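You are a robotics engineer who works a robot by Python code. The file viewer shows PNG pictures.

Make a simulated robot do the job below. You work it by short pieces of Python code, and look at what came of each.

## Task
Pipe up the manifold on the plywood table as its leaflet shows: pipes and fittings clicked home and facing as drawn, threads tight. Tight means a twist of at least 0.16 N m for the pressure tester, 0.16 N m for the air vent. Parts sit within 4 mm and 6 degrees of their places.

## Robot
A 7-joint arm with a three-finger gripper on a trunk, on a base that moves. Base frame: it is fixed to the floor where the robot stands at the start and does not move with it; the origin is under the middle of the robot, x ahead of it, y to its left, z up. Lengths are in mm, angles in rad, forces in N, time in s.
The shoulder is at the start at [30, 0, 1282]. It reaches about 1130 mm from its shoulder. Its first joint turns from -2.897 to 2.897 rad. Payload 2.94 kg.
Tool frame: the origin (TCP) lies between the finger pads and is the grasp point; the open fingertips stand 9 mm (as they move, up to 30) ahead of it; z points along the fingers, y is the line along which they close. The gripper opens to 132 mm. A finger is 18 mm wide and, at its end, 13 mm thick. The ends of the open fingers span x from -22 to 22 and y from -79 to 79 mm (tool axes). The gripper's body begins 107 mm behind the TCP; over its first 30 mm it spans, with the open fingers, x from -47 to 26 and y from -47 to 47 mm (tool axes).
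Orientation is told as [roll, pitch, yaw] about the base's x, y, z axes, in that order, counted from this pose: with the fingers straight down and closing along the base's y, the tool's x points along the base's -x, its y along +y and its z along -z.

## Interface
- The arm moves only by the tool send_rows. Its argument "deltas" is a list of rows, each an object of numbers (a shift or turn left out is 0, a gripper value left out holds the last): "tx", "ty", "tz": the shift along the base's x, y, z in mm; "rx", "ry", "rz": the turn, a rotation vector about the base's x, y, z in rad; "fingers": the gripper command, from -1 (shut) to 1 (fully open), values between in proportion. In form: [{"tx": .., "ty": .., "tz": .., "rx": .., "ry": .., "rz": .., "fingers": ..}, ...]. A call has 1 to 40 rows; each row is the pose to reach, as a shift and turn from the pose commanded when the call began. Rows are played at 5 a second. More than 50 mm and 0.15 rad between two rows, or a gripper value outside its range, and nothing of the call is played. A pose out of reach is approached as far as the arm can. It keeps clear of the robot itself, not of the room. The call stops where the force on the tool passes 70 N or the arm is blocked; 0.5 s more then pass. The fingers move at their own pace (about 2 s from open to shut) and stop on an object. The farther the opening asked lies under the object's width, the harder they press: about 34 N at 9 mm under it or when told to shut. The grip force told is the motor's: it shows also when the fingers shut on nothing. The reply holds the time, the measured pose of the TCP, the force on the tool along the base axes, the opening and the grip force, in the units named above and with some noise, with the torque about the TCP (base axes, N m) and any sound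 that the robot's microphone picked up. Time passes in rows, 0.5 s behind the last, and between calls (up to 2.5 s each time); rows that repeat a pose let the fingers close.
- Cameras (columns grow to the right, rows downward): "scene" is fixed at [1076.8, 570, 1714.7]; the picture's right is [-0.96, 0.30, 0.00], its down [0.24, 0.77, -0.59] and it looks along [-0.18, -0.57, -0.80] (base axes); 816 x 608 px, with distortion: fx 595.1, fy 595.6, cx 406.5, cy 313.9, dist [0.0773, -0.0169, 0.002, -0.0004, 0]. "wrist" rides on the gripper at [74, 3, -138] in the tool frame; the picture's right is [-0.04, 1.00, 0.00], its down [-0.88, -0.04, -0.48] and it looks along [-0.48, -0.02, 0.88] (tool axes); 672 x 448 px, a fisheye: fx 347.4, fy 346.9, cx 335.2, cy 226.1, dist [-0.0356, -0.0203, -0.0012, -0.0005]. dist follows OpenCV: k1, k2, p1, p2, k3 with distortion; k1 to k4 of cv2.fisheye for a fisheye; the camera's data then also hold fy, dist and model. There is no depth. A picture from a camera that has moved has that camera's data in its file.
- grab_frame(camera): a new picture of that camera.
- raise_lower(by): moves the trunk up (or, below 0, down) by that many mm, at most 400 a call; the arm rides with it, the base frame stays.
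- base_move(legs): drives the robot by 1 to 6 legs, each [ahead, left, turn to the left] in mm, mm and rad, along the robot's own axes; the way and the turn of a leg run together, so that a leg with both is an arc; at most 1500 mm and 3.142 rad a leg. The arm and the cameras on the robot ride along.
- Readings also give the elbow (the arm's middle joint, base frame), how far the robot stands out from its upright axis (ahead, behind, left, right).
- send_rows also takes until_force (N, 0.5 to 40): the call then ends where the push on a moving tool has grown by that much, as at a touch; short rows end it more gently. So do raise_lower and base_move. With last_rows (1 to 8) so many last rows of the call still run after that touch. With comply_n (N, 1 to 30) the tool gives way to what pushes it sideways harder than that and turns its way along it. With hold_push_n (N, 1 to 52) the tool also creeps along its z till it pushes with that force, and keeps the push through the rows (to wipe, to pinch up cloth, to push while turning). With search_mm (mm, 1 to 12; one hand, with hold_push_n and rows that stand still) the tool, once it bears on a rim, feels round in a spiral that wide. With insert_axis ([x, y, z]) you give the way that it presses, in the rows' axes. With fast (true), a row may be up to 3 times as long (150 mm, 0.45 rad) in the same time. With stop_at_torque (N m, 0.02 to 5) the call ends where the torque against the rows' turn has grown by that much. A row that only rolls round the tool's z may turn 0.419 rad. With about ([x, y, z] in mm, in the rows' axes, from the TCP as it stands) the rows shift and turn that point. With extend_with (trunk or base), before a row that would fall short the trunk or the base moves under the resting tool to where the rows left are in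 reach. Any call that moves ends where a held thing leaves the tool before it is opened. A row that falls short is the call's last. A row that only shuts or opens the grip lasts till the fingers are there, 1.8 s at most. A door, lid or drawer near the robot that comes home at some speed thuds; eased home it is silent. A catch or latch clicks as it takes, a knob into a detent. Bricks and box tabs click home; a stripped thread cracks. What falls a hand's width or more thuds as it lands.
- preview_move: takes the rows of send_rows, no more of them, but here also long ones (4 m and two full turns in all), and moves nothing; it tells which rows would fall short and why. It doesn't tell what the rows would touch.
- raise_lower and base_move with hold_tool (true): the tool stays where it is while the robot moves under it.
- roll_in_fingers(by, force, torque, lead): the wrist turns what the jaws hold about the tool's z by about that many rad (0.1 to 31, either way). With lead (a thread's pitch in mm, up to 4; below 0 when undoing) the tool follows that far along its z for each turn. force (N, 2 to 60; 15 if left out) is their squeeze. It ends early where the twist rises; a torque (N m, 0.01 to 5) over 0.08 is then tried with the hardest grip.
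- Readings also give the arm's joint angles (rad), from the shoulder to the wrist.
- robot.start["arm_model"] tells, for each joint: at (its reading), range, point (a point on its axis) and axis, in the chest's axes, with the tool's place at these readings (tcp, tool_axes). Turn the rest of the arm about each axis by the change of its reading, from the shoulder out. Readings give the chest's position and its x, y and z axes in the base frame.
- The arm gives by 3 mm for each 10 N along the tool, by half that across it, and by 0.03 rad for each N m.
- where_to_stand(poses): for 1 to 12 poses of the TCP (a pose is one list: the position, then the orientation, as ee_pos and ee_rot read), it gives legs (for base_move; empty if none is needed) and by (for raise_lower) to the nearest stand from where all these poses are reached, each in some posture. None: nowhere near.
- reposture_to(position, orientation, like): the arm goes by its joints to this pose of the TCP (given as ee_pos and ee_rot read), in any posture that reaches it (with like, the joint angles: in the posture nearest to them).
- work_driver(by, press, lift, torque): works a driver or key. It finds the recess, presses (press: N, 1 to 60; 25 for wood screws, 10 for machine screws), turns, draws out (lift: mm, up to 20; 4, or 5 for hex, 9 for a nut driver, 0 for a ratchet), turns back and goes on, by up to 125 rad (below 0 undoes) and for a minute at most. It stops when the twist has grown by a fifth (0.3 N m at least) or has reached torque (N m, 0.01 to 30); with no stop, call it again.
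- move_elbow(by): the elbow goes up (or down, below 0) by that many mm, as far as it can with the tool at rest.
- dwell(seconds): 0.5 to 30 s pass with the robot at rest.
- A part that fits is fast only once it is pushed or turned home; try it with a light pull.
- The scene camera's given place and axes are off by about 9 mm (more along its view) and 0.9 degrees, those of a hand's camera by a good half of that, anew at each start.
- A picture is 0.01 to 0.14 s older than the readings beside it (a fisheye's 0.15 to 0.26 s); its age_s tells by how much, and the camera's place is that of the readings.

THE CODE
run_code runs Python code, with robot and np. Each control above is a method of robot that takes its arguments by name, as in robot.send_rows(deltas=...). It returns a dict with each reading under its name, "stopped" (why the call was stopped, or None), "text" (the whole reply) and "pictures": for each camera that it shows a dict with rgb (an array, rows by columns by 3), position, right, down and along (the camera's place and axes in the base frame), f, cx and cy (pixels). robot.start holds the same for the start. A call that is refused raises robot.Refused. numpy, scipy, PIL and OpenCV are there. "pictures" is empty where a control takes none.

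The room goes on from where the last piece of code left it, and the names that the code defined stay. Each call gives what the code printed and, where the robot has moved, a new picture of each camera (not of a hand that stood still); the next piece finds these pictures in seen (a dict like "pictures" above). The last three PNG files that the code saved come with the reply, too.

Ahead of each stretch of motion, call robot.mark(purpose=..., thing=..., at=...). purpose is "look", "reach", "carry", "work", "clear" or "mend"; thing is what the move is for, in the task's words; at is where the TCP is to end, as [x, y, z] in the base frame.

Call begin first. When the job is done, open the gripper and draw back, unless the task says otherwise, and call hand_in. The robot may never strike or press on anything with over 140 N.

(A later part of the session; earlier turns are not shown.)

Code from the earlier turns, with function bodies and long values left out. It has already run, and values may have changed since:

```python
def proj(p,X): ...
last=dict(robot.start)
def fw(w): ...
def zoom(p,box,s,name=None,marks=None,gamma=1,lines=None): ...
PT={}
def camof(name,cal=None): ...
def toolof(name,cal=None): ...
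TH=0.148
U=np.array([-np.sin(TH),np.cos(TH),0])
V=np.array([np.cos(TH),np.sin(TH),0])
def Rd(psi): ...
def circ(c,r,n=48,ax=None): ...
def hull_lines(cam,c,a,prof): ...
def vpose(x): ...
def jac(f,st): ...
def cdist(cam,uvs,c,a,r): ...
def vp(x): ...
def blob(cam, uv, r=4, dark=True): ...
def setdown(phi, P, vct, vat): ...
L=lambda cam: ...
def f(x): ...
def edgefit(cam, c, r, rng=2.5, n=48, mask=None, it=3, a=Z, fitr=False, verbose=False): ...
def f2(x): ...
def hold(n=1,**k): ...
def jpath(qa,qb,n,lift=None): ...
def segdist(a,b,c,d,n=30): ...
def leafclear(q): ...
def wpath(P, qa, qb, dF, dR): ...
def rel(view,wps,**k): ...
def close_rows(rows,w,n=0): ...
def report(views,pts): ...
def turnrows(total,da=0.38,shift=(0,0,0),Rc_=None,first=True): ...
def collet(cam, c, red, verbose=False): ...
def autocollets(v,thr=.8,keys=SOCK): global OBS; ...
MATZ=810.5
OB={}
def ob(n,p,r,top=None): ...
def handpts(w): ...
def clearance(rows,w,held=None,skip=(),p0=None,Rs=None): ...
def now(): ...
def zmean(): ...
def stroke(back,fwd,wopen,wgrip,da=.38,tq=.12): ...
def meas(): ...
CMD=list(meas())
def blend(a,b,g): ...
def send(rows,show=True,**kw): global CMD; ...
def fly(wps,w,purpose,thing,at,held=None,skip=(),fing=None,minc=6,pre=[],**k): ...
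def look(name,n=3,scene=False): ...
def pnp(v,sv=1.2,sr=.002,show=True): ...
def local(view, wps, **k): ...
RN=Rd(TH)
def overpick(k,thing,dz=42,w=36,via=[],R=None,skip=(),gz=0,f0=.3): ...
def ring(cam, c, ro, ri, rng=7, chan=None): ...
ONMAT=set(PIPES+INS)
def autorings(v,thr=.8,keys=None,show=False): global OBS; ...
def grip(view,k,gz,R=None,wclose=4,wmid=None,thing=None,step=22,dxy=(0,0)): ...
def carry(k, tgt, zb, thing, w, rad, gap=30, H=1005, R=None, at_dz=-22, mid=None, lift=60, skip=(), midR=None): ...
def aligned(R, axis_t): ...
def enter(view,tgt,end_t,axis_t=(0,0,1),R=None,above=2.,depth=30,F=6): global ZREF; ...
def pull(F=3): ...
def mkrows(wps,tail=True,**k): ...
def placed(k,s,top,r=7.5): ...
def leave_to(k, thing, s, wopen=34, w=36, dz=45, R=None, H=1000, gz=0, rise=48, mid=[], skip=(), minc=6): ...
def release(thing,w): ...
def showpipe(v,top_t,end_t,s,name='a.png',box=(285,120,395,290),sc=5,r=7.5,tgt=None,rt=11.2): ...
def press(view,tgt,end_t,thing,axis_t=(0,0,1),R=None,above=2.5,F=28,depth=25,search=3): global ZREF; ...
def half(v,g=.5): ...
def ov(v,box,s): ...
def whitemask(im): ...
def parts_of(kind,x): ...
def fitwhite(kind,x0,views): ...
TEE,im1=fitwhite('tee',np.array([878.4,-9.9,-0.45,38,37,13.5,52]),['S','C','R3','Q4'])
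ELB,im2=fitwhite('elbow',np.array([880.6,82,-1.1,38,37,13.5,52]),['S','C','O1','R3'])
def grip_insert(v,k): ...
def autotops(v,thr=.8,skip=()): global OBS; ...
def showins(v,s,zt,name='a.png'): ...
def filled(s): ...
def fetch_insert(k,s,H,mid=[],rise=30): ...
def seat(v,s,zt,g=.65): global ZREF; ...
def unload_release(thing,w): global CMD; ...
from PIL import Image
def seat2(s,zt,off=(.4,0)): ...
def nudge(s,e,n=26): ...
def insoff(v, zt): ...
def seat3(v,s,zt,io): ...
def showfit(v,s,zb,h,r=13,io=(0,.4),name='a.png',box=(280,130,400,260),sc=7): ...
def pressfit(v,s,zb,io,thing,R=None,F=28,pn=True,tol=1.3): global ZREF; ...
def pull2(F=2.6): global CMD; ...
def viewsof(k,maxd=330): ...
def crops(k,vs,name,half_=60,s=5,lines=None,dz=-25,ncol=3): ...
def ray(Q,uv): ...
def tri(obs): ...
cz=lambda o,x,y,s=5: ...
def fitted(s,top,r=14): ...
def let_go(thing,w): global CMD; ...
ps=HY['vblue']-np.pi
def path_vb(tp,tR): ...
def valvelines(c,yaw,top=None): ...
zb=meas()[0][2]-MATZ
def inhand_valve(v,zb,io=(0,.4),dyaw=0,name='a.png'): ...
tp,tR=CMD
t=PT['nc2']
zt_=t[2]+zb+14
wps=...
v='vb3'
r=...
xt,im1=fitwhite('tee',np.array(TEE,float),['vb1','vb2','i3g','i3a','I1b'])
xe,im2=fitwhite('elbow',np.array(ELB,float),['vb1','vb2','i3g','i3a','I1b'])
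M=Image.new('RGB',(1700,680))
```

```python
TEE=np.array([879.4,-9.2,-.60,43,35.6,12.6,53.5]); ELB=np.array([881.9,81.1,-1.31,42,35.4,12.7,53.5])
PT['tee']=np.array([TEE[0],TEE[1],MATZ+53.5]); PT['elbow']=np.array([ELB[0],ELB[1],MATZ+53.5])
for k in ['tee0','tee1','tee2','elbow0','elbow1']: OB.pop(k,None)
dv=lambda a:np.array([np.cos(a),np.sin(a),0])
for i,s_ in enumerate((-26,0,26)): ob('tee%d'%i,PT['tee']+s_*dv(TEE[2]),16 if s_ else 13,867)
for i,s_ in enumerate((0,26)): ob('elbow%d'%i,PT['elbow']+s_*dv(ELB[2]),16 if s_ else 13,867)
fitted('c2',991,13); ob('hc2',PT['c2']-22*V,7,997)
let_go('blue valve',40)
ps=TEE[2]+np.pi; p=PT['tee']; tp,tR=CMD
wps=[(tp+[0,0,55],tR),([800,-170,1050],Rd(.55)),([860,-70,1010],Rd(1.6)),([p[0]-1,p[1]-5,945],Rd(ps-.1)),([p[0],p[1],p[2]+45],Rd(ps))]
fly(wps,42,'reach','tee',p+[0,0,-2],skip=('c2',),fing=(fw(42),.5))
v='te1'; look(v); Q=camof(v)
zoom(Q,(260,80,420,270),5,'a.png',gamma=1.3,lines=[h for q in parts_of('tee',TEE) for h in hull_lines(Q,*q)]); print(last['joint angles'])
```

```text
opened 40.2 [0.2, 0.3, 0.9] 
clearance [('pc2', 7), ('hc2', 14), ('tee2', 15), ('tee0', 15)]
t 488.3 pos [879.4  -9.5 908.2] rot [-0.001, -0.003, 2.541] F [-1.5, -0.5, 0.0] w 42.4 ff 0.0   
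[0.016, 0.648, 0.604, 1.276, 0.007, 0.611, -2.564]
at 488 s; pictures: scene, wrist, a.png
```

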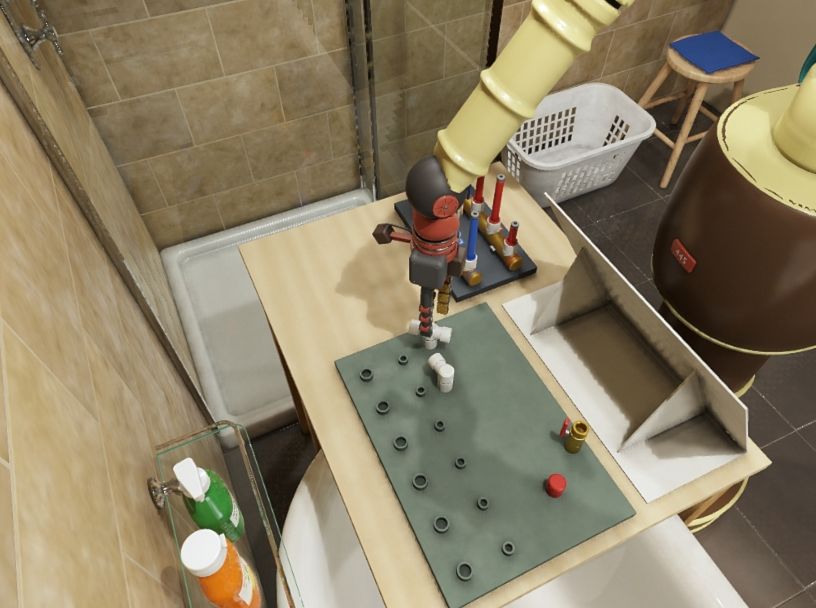

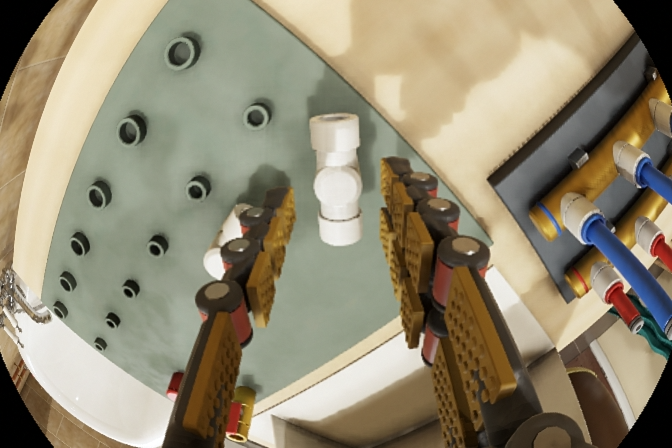

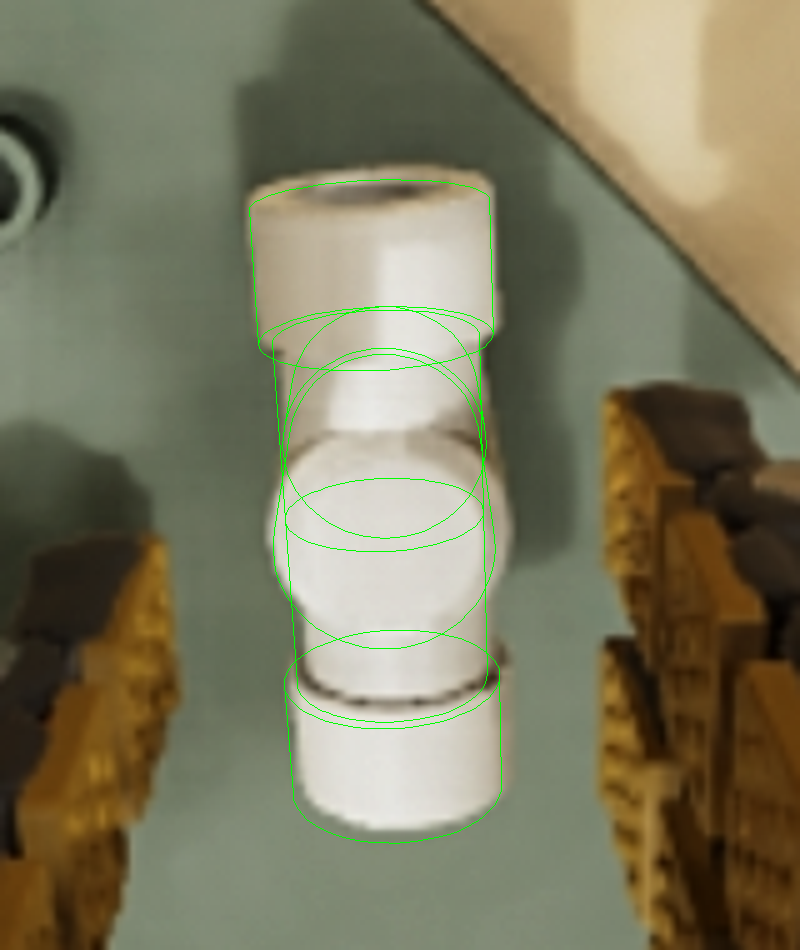

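```python
dd=Rd(ps)@[1.1,.5,0]
r,tgt=grip('te1','tee',-2,R=Rd(ps),wclose=12,wmid=36,dxy=dd[:2])
zb=meas()[0][2]-MATZ; print('lower end at',zb)
def inhand_white(v,kind,zb,io=(0,.4),dyaw=0,name='a.png'):
    Q=camof(v); tp,tR=toolof(v); c=tp+tR@[io[0],io[1],zb]; up=-tR[:,2]; d=tR@[np.cos(dyaw),np.sin(dyaw),0]
    P=[(c,up,[(0,12.6),(24,12.6)]),(c,up,[(53,12.6),(53.5,12.6)])]
    for s_ in ((1,-1) if kind=='tee' else (1,)): P.append((c+up*43,d*s_,[(21,12.7),(35.6,12.7)]))
    return zoom(Q,(270,90,410,320),4.5,name,gamma=1.3,lines=[h for q in P for h in hull_lines(Q,*q)])
look('te2'); inhand_white('te2','tee',zb)
```

```text
target [879.4  -9.2 864. ] vs map [0. 0. 0.]
t 490.5 pos [880.2 -11.5 862. ] rot [0.004, 0.001, 2.543] F [0.2, 0.6, 1.1] w 25.5 ff 33.8   
lower end at 51.497106111256926
at 491 s; pictures: scene, wrist, a.png
```

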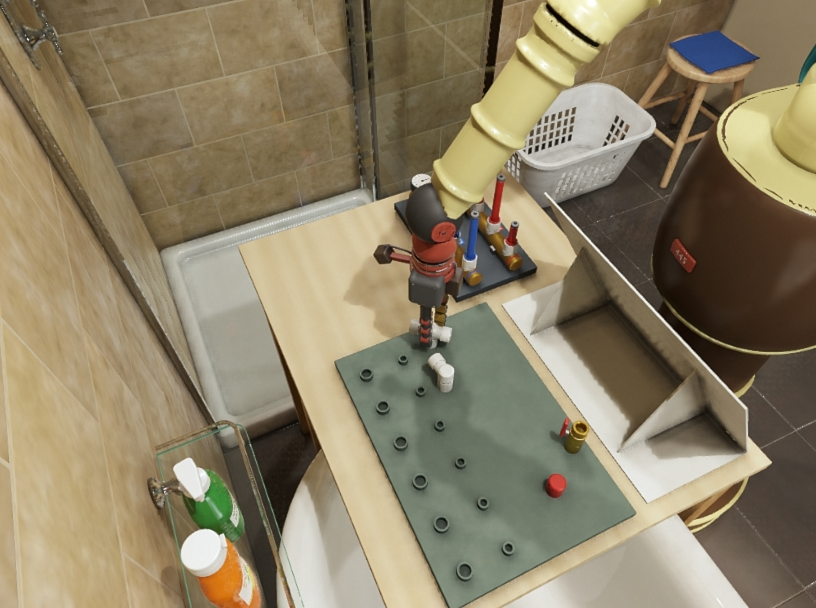

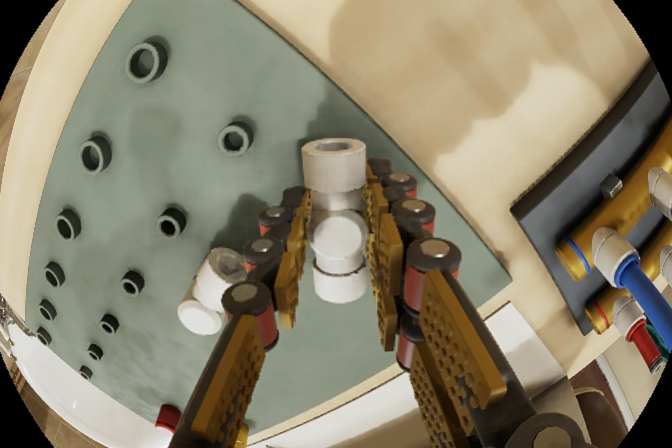

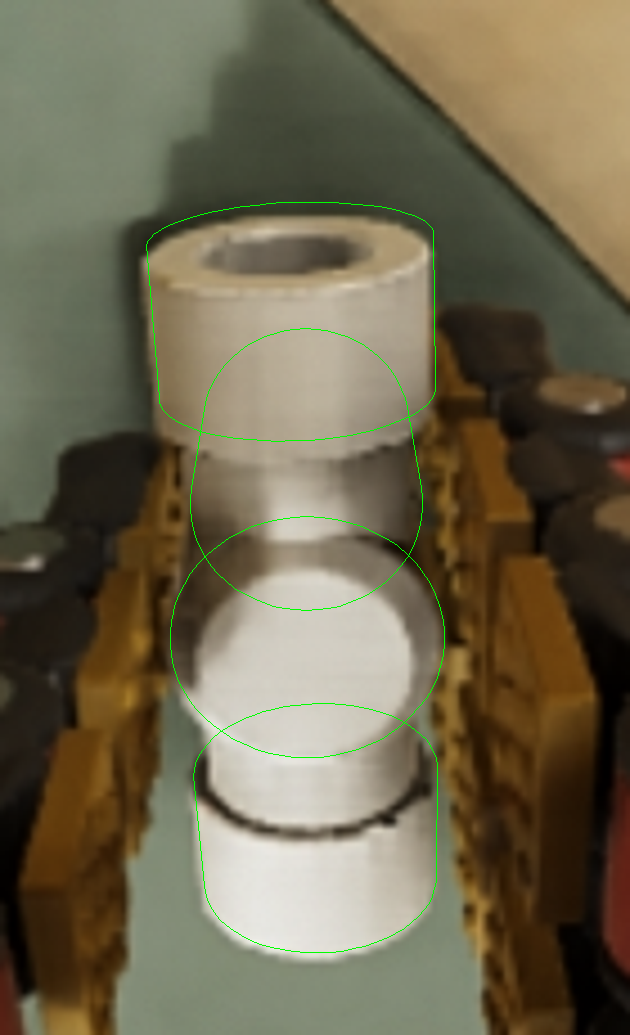

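```python
for k in ['tee0','tee1','tee2']: OB.pop(k,None)
ONMAT.discard('tee')
tp,tR=CMD; t=PT['nc3']; zt_=t[2]+zb+14; RT=Rd(TH+np.pi/2)
wps=[(tp+[0,0,55],tR),([835,-60,1030],Rd(2.1)),([t[0]+8,t[1]+5,1066],Rd(TH+np.pi/2+.04)),([t[0],t[1],zt_],RT)]
fly(wps,26,'carry','tee',[t[0],t[1],t[2]+zb-25],held=(14,zb))
v='te3'; look(v); autotops(v); pnp(v); print(meas()[0]-t); inhand_white(v,'tee',zb,io=(-1,.3))
tp,tR=toolof(v); print('target in tool',(tR.T@(t-tp)).round(2))
```

```text
clearance [('pc3', 15), ('elbow1', 19), ('pc2', 38), ('hc2', 42)]
t 493.8 pos [ 760.2 -138.1 1045.5] rot [0.002, 0.002, 1.716] F [0.0, 0.0, -0.7] w 25.5 ff 33.9   
pnp te3 [ 0.9 -0.8 -1.3] [-0.03 -0.02  0.04] rms px 0.28 ['nh2', 'nh3']
[-0.54 -1.95 65.6 ]
target in tool [-2.93 -0.13 64.29]
at 494 s; pictures: scene, wrist, a.png
```

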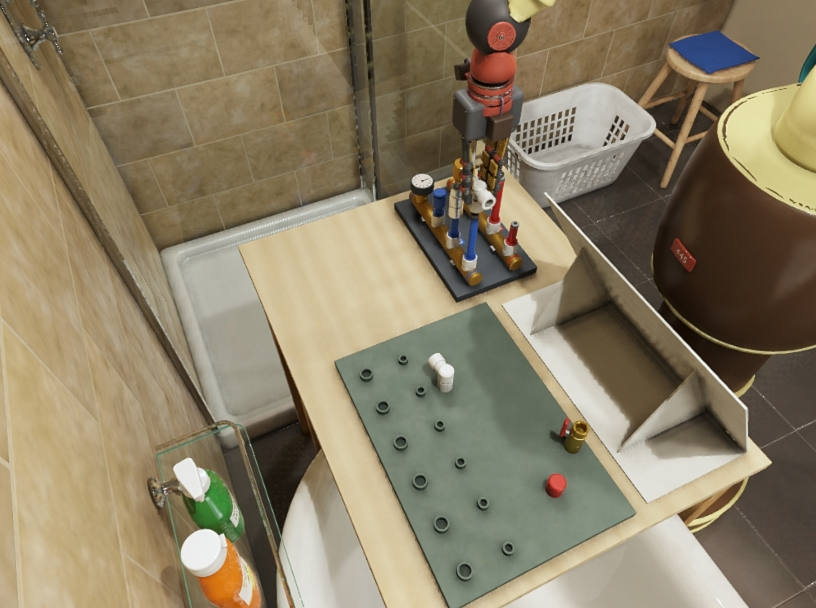

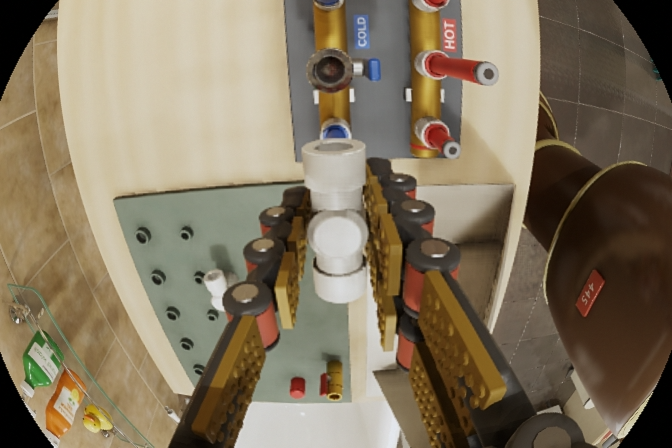

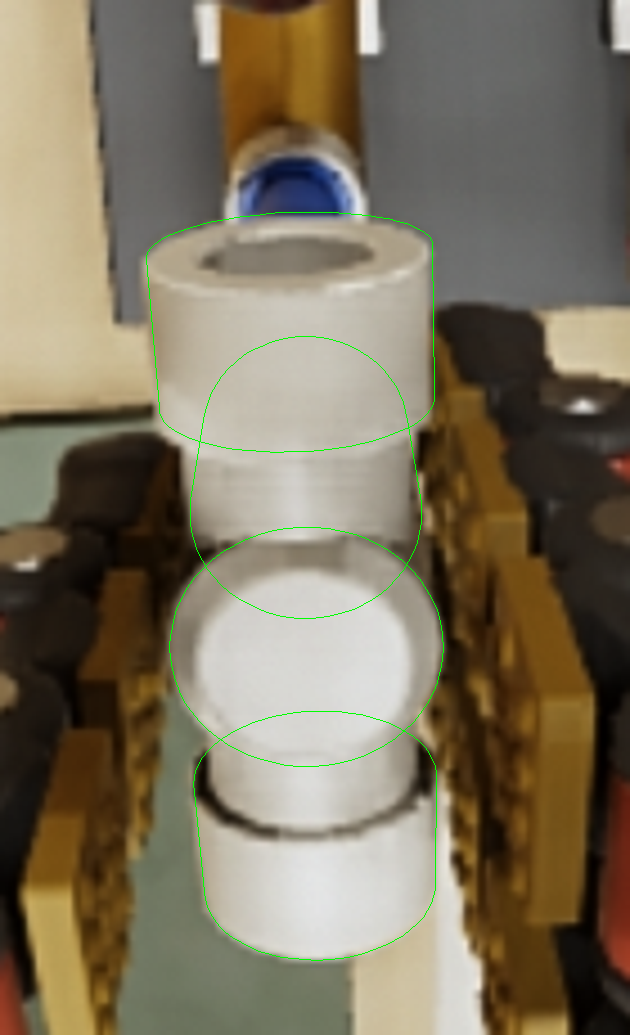

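```python
r,d=pressfit('te4','c3',zb,(-1,.3),'tee',R=RT,F=30)
if 'snap' in str(r.get('heard','')): r=pull2()
look('te5'); inhand_white('te5','tee',zb,io=(-1,.3))
```

```text
pnp te4 [ 0.  -0.5 -0.7] [-0.02 -0.    0.02] rms px 0.2 ['nh2', 'nh3']
left over [ 0.71 -0.14  0.62] [ 0.32 -0.14 -1.68]
t 499.1 pos [ 761.5 -137.6 1006.7] rot [-0.001, 0.002, 1.717] F [-4.3, -0.2, 3.2] w 25.5 ff 33.7 {'mean force': [-0.24, -2.19, 4.14], 'the tool went since the first touch': [0.6, -0.6, -0.8], 'heard': 'snap'} ['heard: snap'] stopped in row 4: it sank and bears again, or is held from two sides; the commanded pose is now the measured one
   depth 24.6 off [-0.1 -1. ]
pull: mean force [-1.66, -0.48, -3.53] force [-1.5, -0.1, -3.9] asked 1.9 rose 0.3
at 500 s; pictures: scene, wrist, a.png
```

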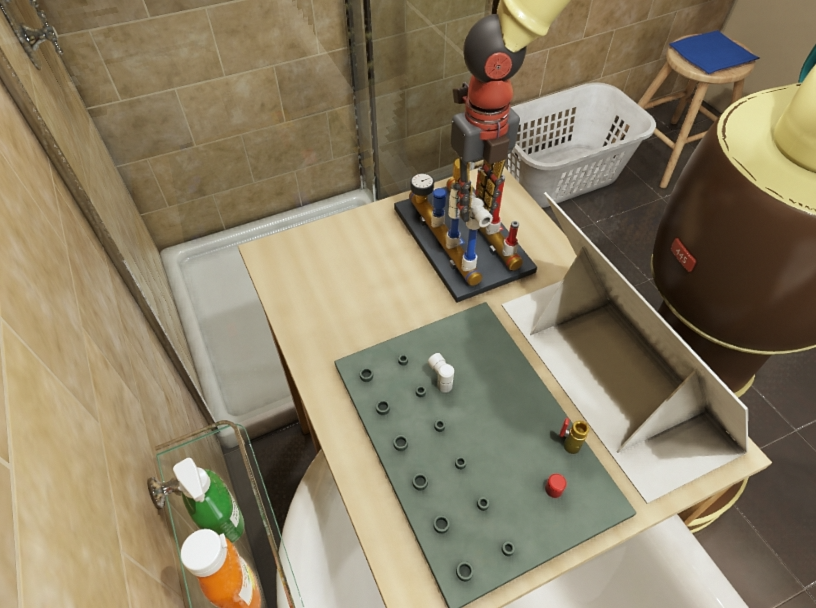

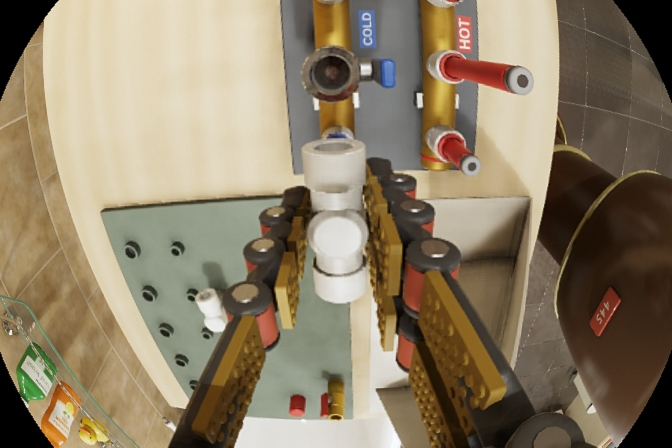

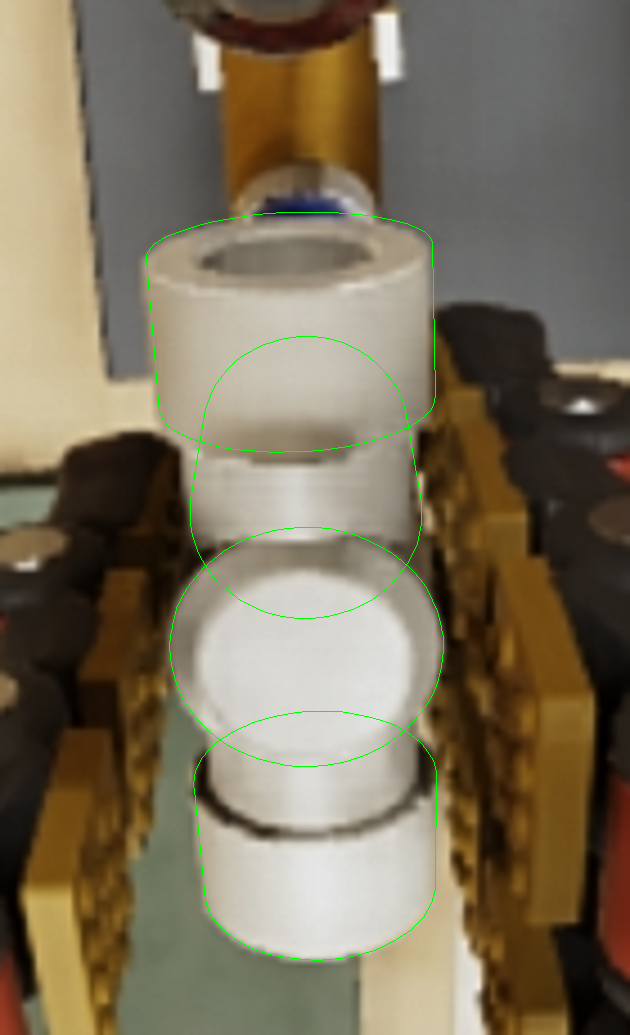

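```python
fitted('c3',1011,13)
for s_ in (-1,1): ob('ac3%d'%s_,PT['c3']+s_*25*U,14,1011)
let_go('tee',42)
ps=ELB[2]+np.pi; p=PT['elbow']; tp,tR=CMD
wps=[(tp+[0,0,58],tR),(tp+[25,60,58],tR),([p[0]-8,p[1]-14,955],Rd(ps)),([p[0],p[1],p[2]+45],Rd(ps))]
fly(wps,42,'reach','elbow',p+[0,0,-2],skip=('c3',),fing=(fw(42),.5),minc=5)
v='el1'; look(v); Q=camof(v)
zoom(Q,(260,80,420,270),5,'a.png',gamma=1.3,lines=[h for q in parts_of('elbow',ELB) for h in hull_lines(Q,*q)]); print(last['joint angles'])
```

```text
opened 42.4 [1.0, -0.3, 0.5] 
clearance [('ac31', 4), ('ac3-1', 5), ('pc3', 5), ('elbow1', 15)]
NOT PLAYED every row is in reach
Traceback (most recent call last):
  File "code138", line 7, in <module>
    fly(wps,42,'reach','elbow',p+[0,0,-2],skip=('c3',),fing=(fw(42),.5),minc=5)
    ~~~^^^^^^^^^^^^^^^^^^^^^^^^^^^^^^^^^^^^^^^^^^^^^^^^^^^^^^^^^^^^^^^^^^^^^^^^
  File "code60", line 26, in fly
    print('NOT PLAYED',pv); raise RuntimeError('path')
                            ^^^^^^^^^^^^^^^^^^^^^^^^^^
RuntimeError: path
at 502 s; pictures: scene, wrist
```

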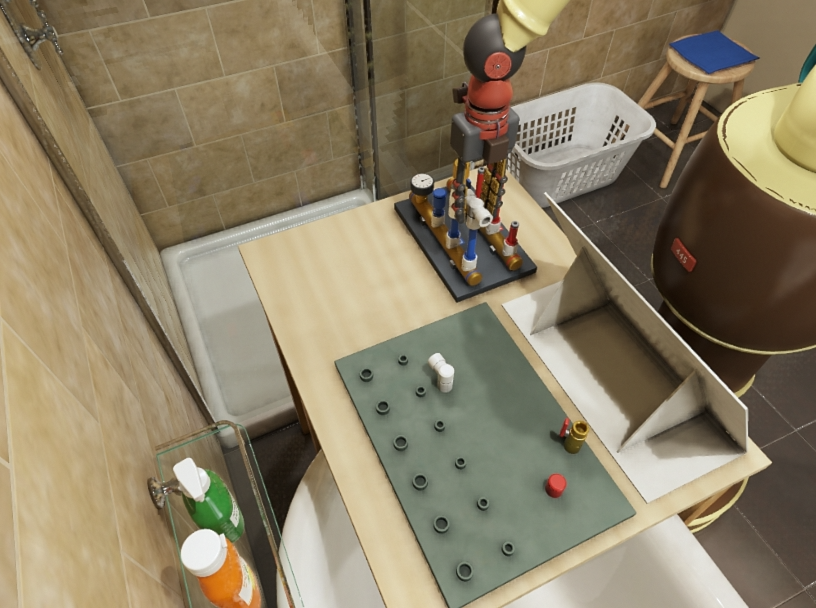

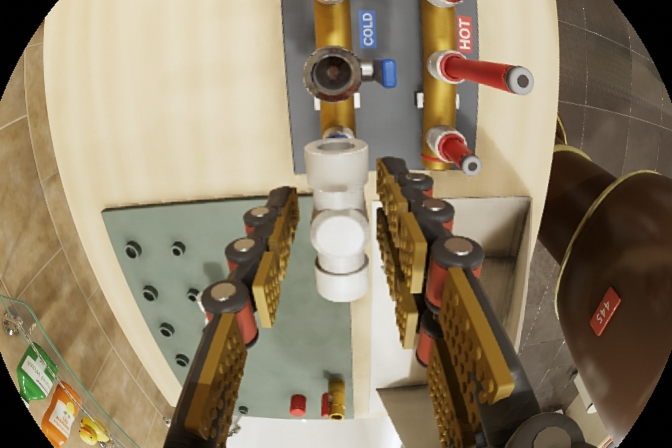

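```python
tp,tR=CMD
wps=[(tp+[0,0,60],tR),(tp+45*U+[10,0,62],tR),([p[0]-8,p[1]-14,955],Rd(ps)),([p[0],p[1],p[2]+45],Rd(ps))]
fly(wps,42,'reach','elbow',p+[0,0,-2],skip=('c3',),minc=5)
v='el1'; look(v); Q=camof(v)
zoom(Q,(260,80,420,270),5,'a.png',gamma=1.3,lines=[h for q in parts_of('elbow',ELB) for h in hull_lines(Q,*q)]); print(last['joint angles'])
```

```text
clearance [('ac31', 5), ('ac3-1', 6), ('pc3', 7), ('elbow1', 15)]
t 505.4 pos [882.6  81.4 909.8] rot [-0.001, 0.002, 1.827] F [0.4, -0.1, -0.9] w 42.4 ff 0.0   
[-0.127, 0.66, 0.593, 1.257, -0.005, 0.625, -1.698]
at 505 s; pictures: scene, wrist, a.png
```

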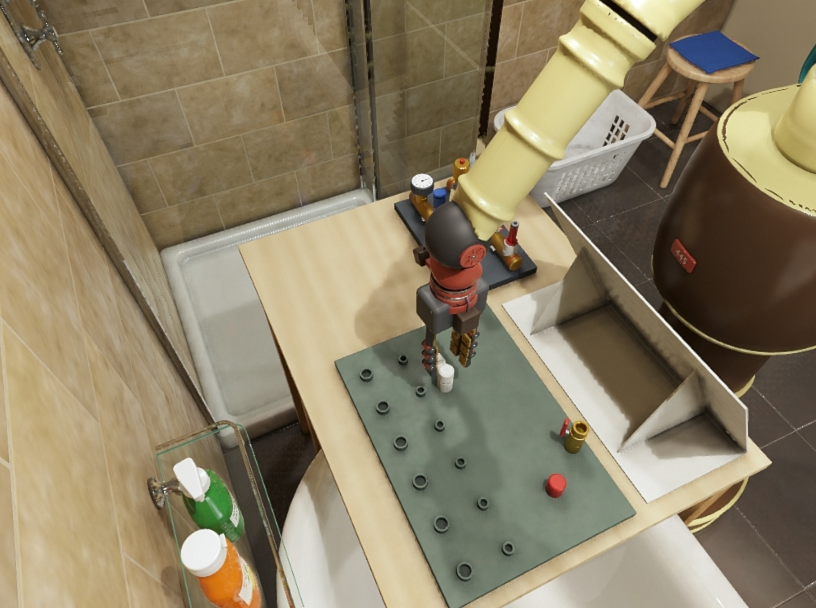

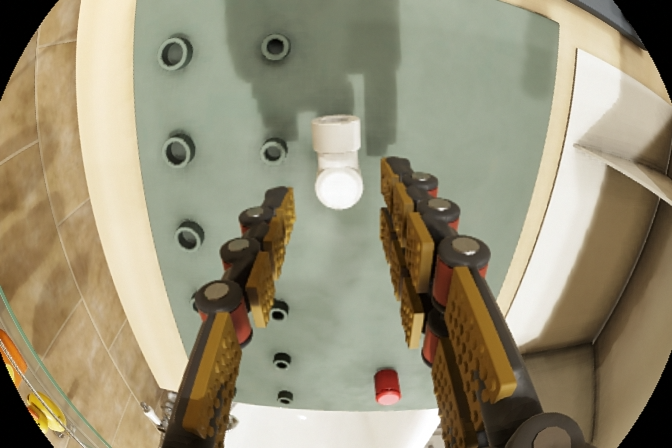

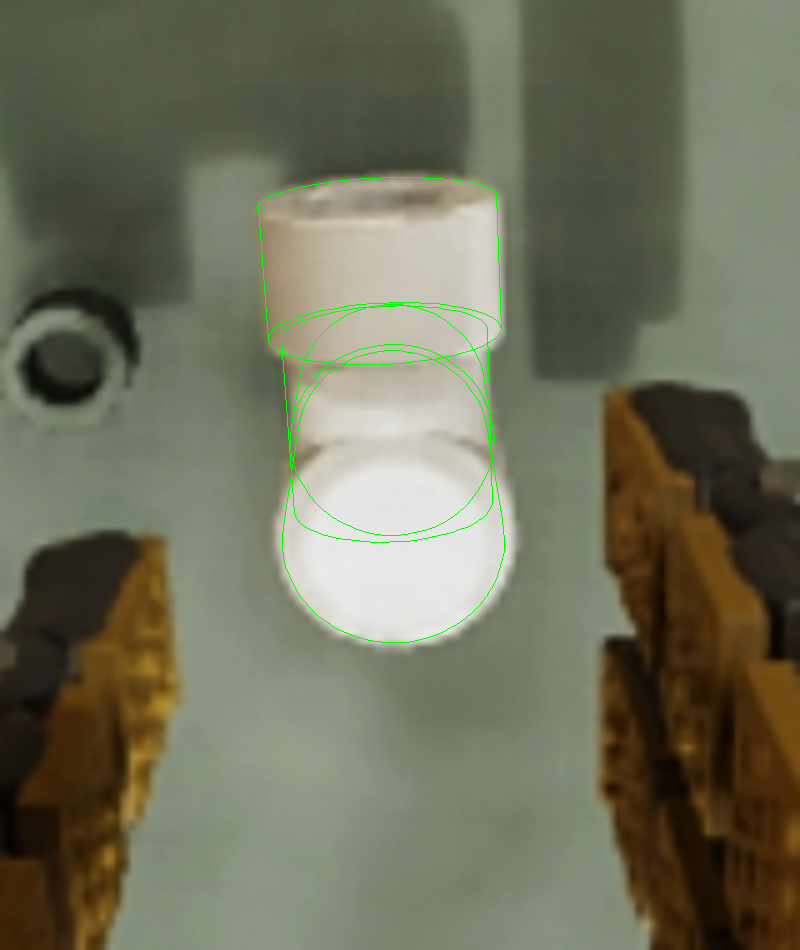

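```python
dd=Rd(ps)@[.2,.3,0]
r,tgt=grip('el1','elbow',-2,R=Rd(ps),wclose=12,wmid=36,dxy=dd[:2])
zb=meas()[0][2]-MATZ; print('lower end at',zb)
look('el2'); inhand_white('el2','elbow',zb)
```

```text
target [881.9  81.1 864. ] vs map [0. 0. 0.]
t 507.5 pos [880.6  79.4 863.4] rot [0.001, -0.002, 1.835] F [-0.1, -0.7, 0.2] w 25.8 ff 34.1   
lower end at 52.949072620241054
at 508 s; pictures: scene, wrist, a.png
```

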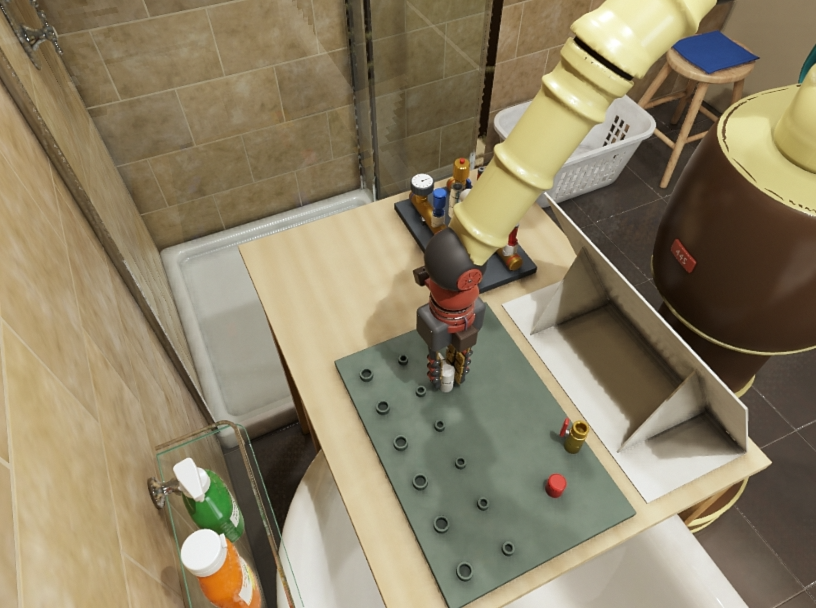

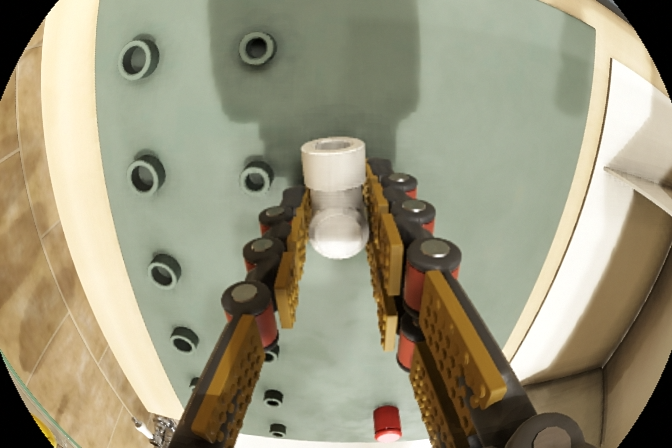

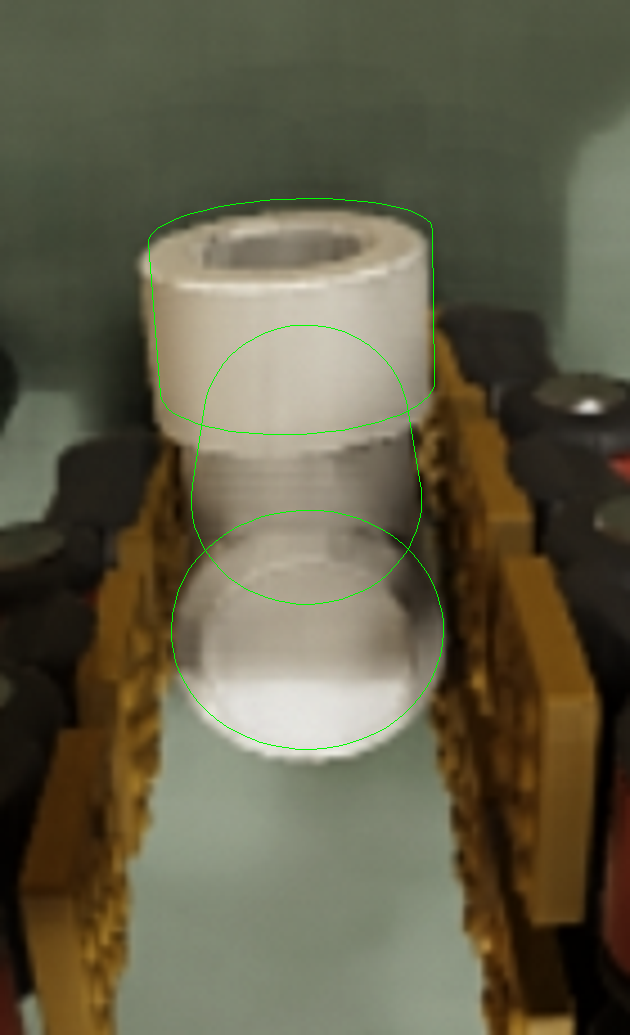

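```python
for k in ['elbow0','elbow1']: OB.pop(k,None)
ONMAT.discard('elbow'); zb=52.4
tp,tR=CMD; t=PT['nh1']; zt_=t[2]+zb+14; RE=Rd(TH-.016)
wps=[(tp+[0,0,55],tR),([860,-110,1010],Rd(1.0)),([820,-272,1028],Rd(.3)),([t[0]+10,t[1],1034],RE),([t[0],t[1],zt_],RE)]
fly(wps,26,'carry','elbow',[t[0],t[1],t[2]+zb-25],held=(14,zb))
v='el3'; look(v); autotops(v); pnp(v); print(meas()[0]-t); inhand_white(v,'elbow',zb,io=(-.7,.4),dyaw=-.018)
tp,tR=toolof(v); print('target in tool',(tR.T@(t-tp)).round(2))
```

```text
clearance [('ph1', 15), ('pc2', 19), ('ac3-1', 28), ('ph2', 33)]
t 512.4 pos [ 691.9 -279.6 1016.2] rot [0.004, 0.003, 0.132] F [-0.6, 0.6, 0.3] w 25.8 ff 34.0   
pnp el3 [-0.2 -2.3 -1.5] [-0.07 -0.    0.01] rms px 0.12 ['nh3']
[ 0.82 -1.29 66.28]
target in tool [-0.06  3.43 64.82]
at 512 s; pictures: scene, wrist, a.png
```

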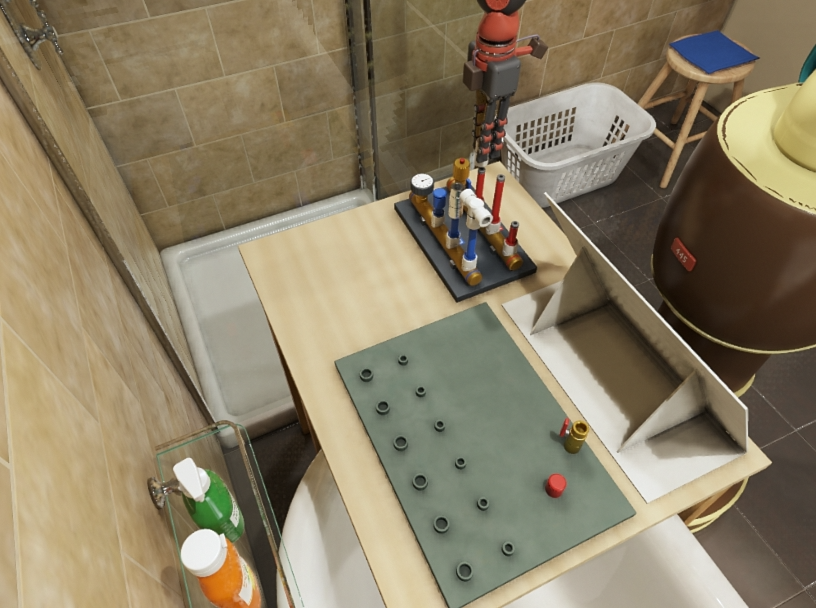

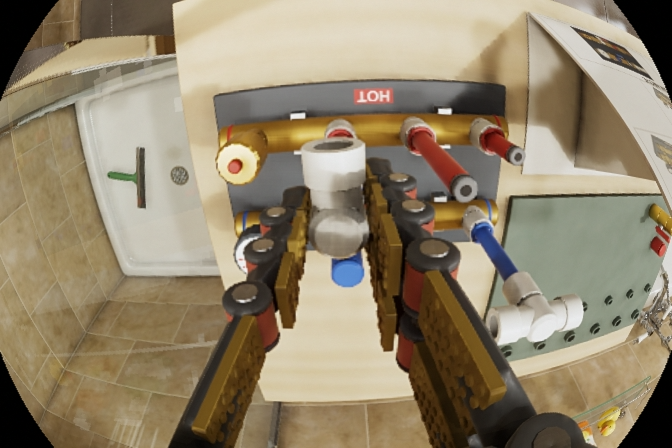

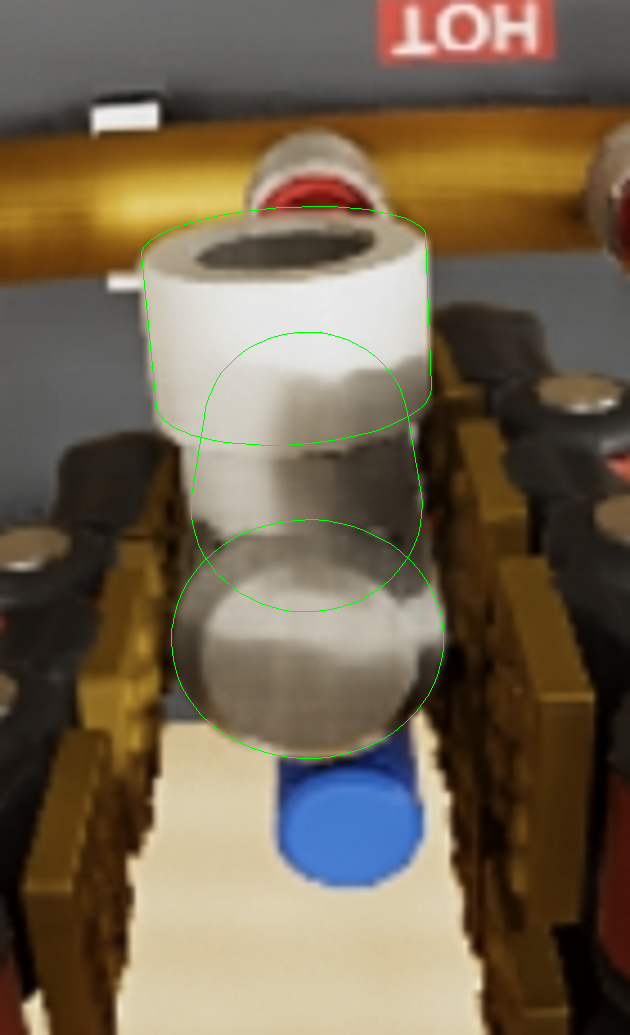

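```python
r,d=pressfit('el4','h1',zb,(-.7,.3),'elbow',R=RE,F=30)
if 'snap' in str(r.get('heard','')): r=pull2()
look('el5'); inhand_white('el5','elbow',zb,io=(-.7,.4),dyaw=-.018)
```

```text
pnp el4 [ 0.2 -0.3 -0.1] [-0.01 -0.   -0.  ] rms px 0.04 ['nh3']
left over [-0.33  0.4  -1.01] [-1.2   0.57 -3.87]
t 518.3 pos [ 690.1 -279.1  976.3] rot [0.01, 0.01, 0.134] F [-3.2, 2.7, 3.9] w 25.8 ff 33.5 {'mean force': [-2.65, 0.59, 3.84], 'the tool went since the first touch': [-0.1, -0.6, -0.8], 'heard': 'snap'} ['heard: snap'] stopped in row 4: it sank and bears again, or is held from two sides; the commanded pose is now the measured one
   depth 26.0 off [-0.9 -1. ]
pull: mean force [-1.88, 0.55, -2.82] force [-1.9, 0.8, -3.2] asked 1.9 rose -0.0
at 519 s; pictures: scene, wrist, a.png
```

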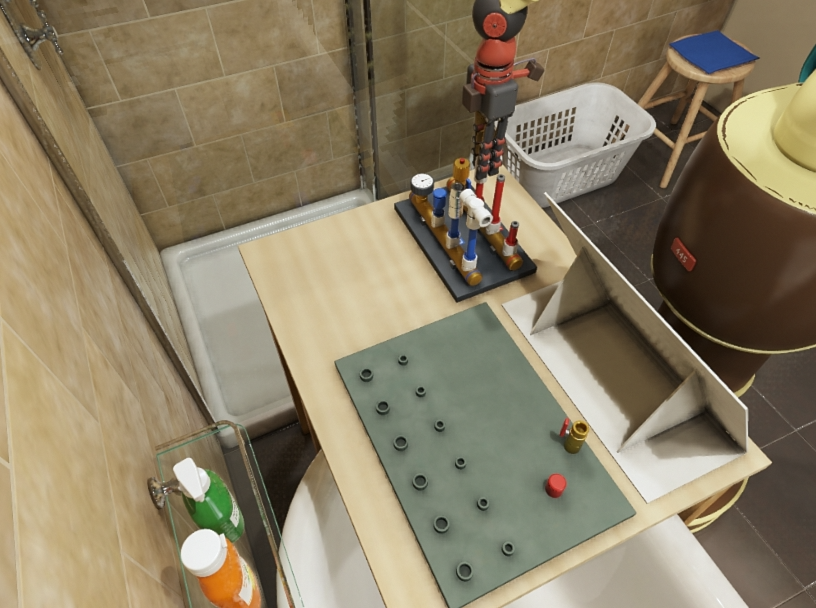

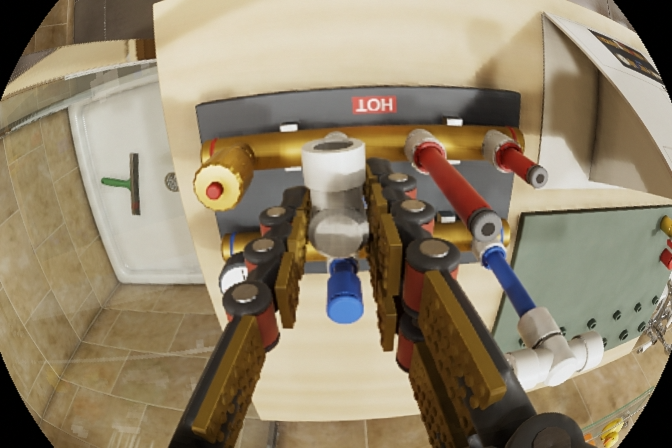

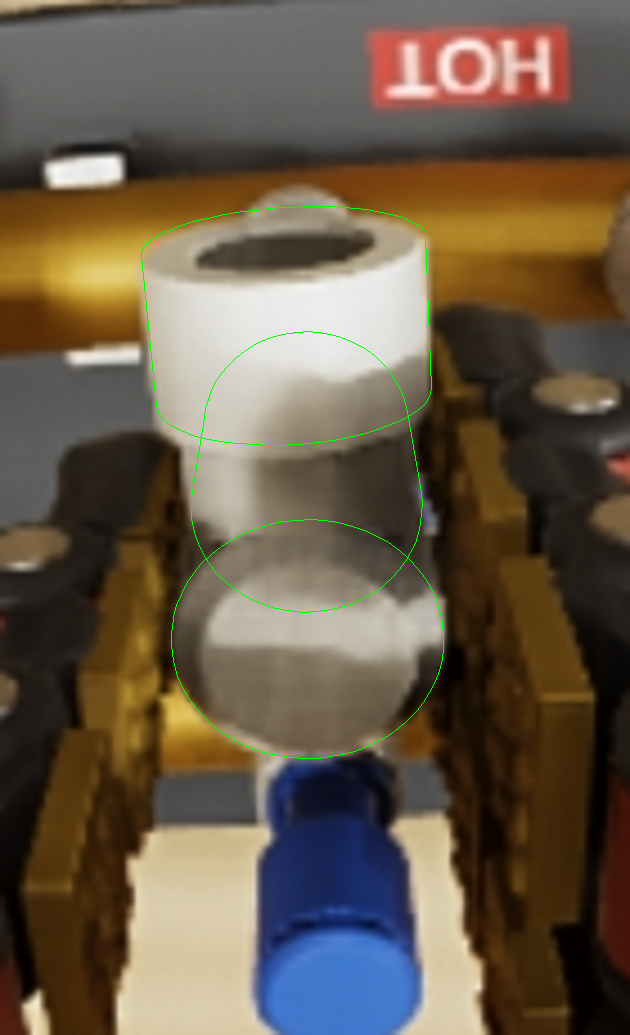

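```python
fitted('h1',981,13); ob('ah1',PT['h1']-25*V,14,981)
let_go('elbow',40)
p=PT['capr']; tp,tR=CMD
wps=[(tp+[0,0,62],tR),([715,-235,1066],RN),([785,-70,1066],RN),([p[0]+8,p[1]-45,950],RN),([p[0],p[1],p[2]+72],RN),([p[0],p[1],p[2]+45],RN)]
fly(wps,40,'reach','red cap',p+[0,0,7],skip=('h1',),minc=5)
v='cr1'; look(v); Q=camof(v)
zoom(Q,(280,110,400,230),7,'a.png',gamma=.8,lines=[proj(Q,circ(p,r)) for r in (11,13)]+[proj(Q,circ(p*[1,1,0]+[0,0,MATZ],12.6))])
```

```text
opened 40.5 [-0.4, 0.0, 0.4] 
clearance [('ph1', 5), ('ah1', 6), ('capr', 19), ('ph2', 19)]
t 525.5 pos [782.  298.3 886.3] rot [0.0, -0.002, 0.145] F [-0.4, 0.0, -0.3] w 40.5 ff 0.1
at 526 s; pictures: scene, wrist, a.png
```

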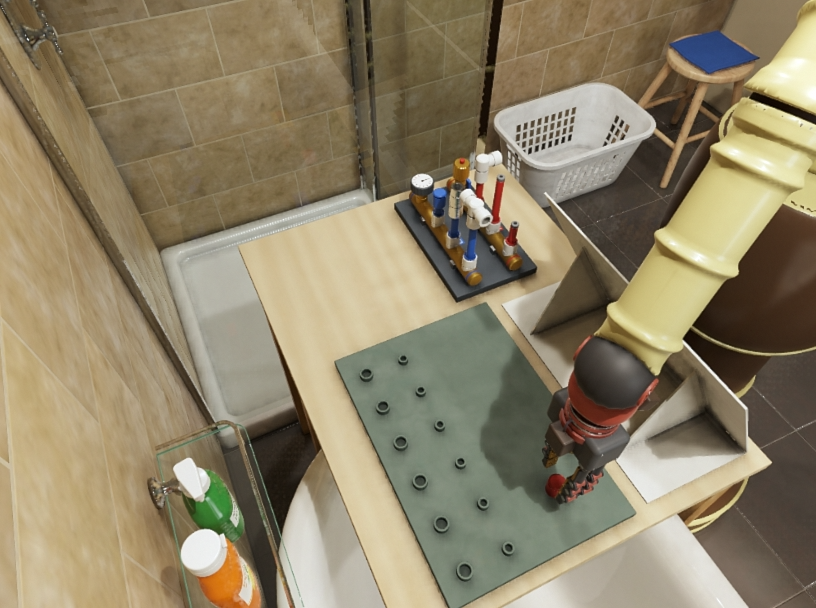

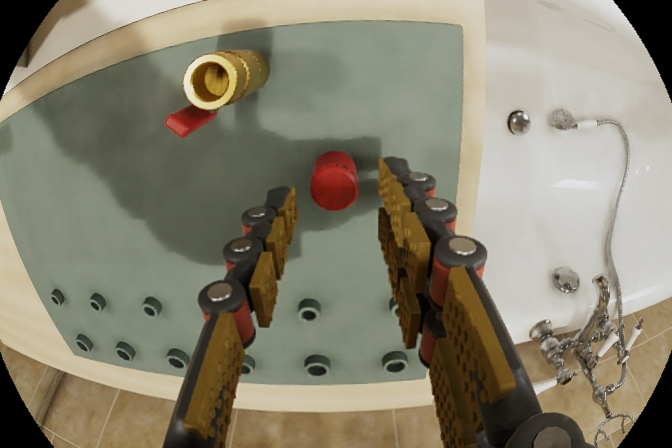

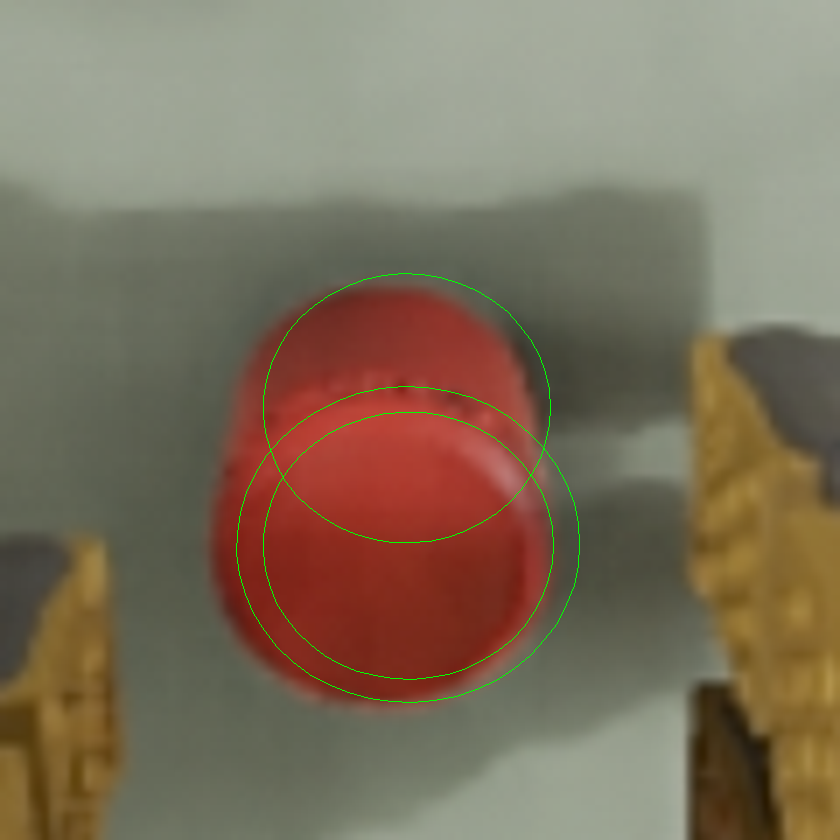

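```python
r,tgt=grip('cr1','capr',7,wclose=12,wmid=36,dxy=(.8,-1.2))
zb=meas()[0][2]-MATZ; print('lower end at',zb); assert 22<r['width']<28
OB.pop('capr',None); ONMAT.discard('capr')
tp,tR=CMD; t=PT['nh2']; zt_=t[2]+zb+14
wps=[(tp+[0,0,75],RN),([785,150,1020],RN),([770,-70,1072],RN),([t[0]+10,t[1]+12,1068],RN),([t[0],t[1],zt_],RN)]
fly(wps,26,'carry','red cap',[t[0],t[1],t[2]+zb-25],held=(13,zb))
v='cr3'; look(v); autotops(v); pnp(v); showfit(v,'h2',zb,31.7,io=(-.5,.5)); print(meas()[0]-t)
```

```text
target [781.2  298.77 842.18] vs map [0. 0. 0.]
t 527.8 pos [781.8 298.2 849.8] rot [-0.003, 0.002, 0.154] F [0.1, -0.2, 0.2] w 25.3 ff 33.9   
lower end at 39.34641336744096
clearance [('ph2', 15), ('ac31', 20), ('pc3', 20), ('ac3-1', 25)]
t 532.8 pos [ 681.6 -213.7 1033.2] rot [-0.001, 0.002, 0.154] F [-0.4, -0.2, 0.4] w 25.3 ff 34.1   
pnp cr3 [ 0.5 -2.7 -0.6] [-0.05 -0.01 -0.  ] rms px 0.16 ['nh3']
target in tool [ 0.51  2.45 52.67]
[ 0.49  0.4  53.3 ]
at 533 s; pictures: scene, wrist, a.png
```

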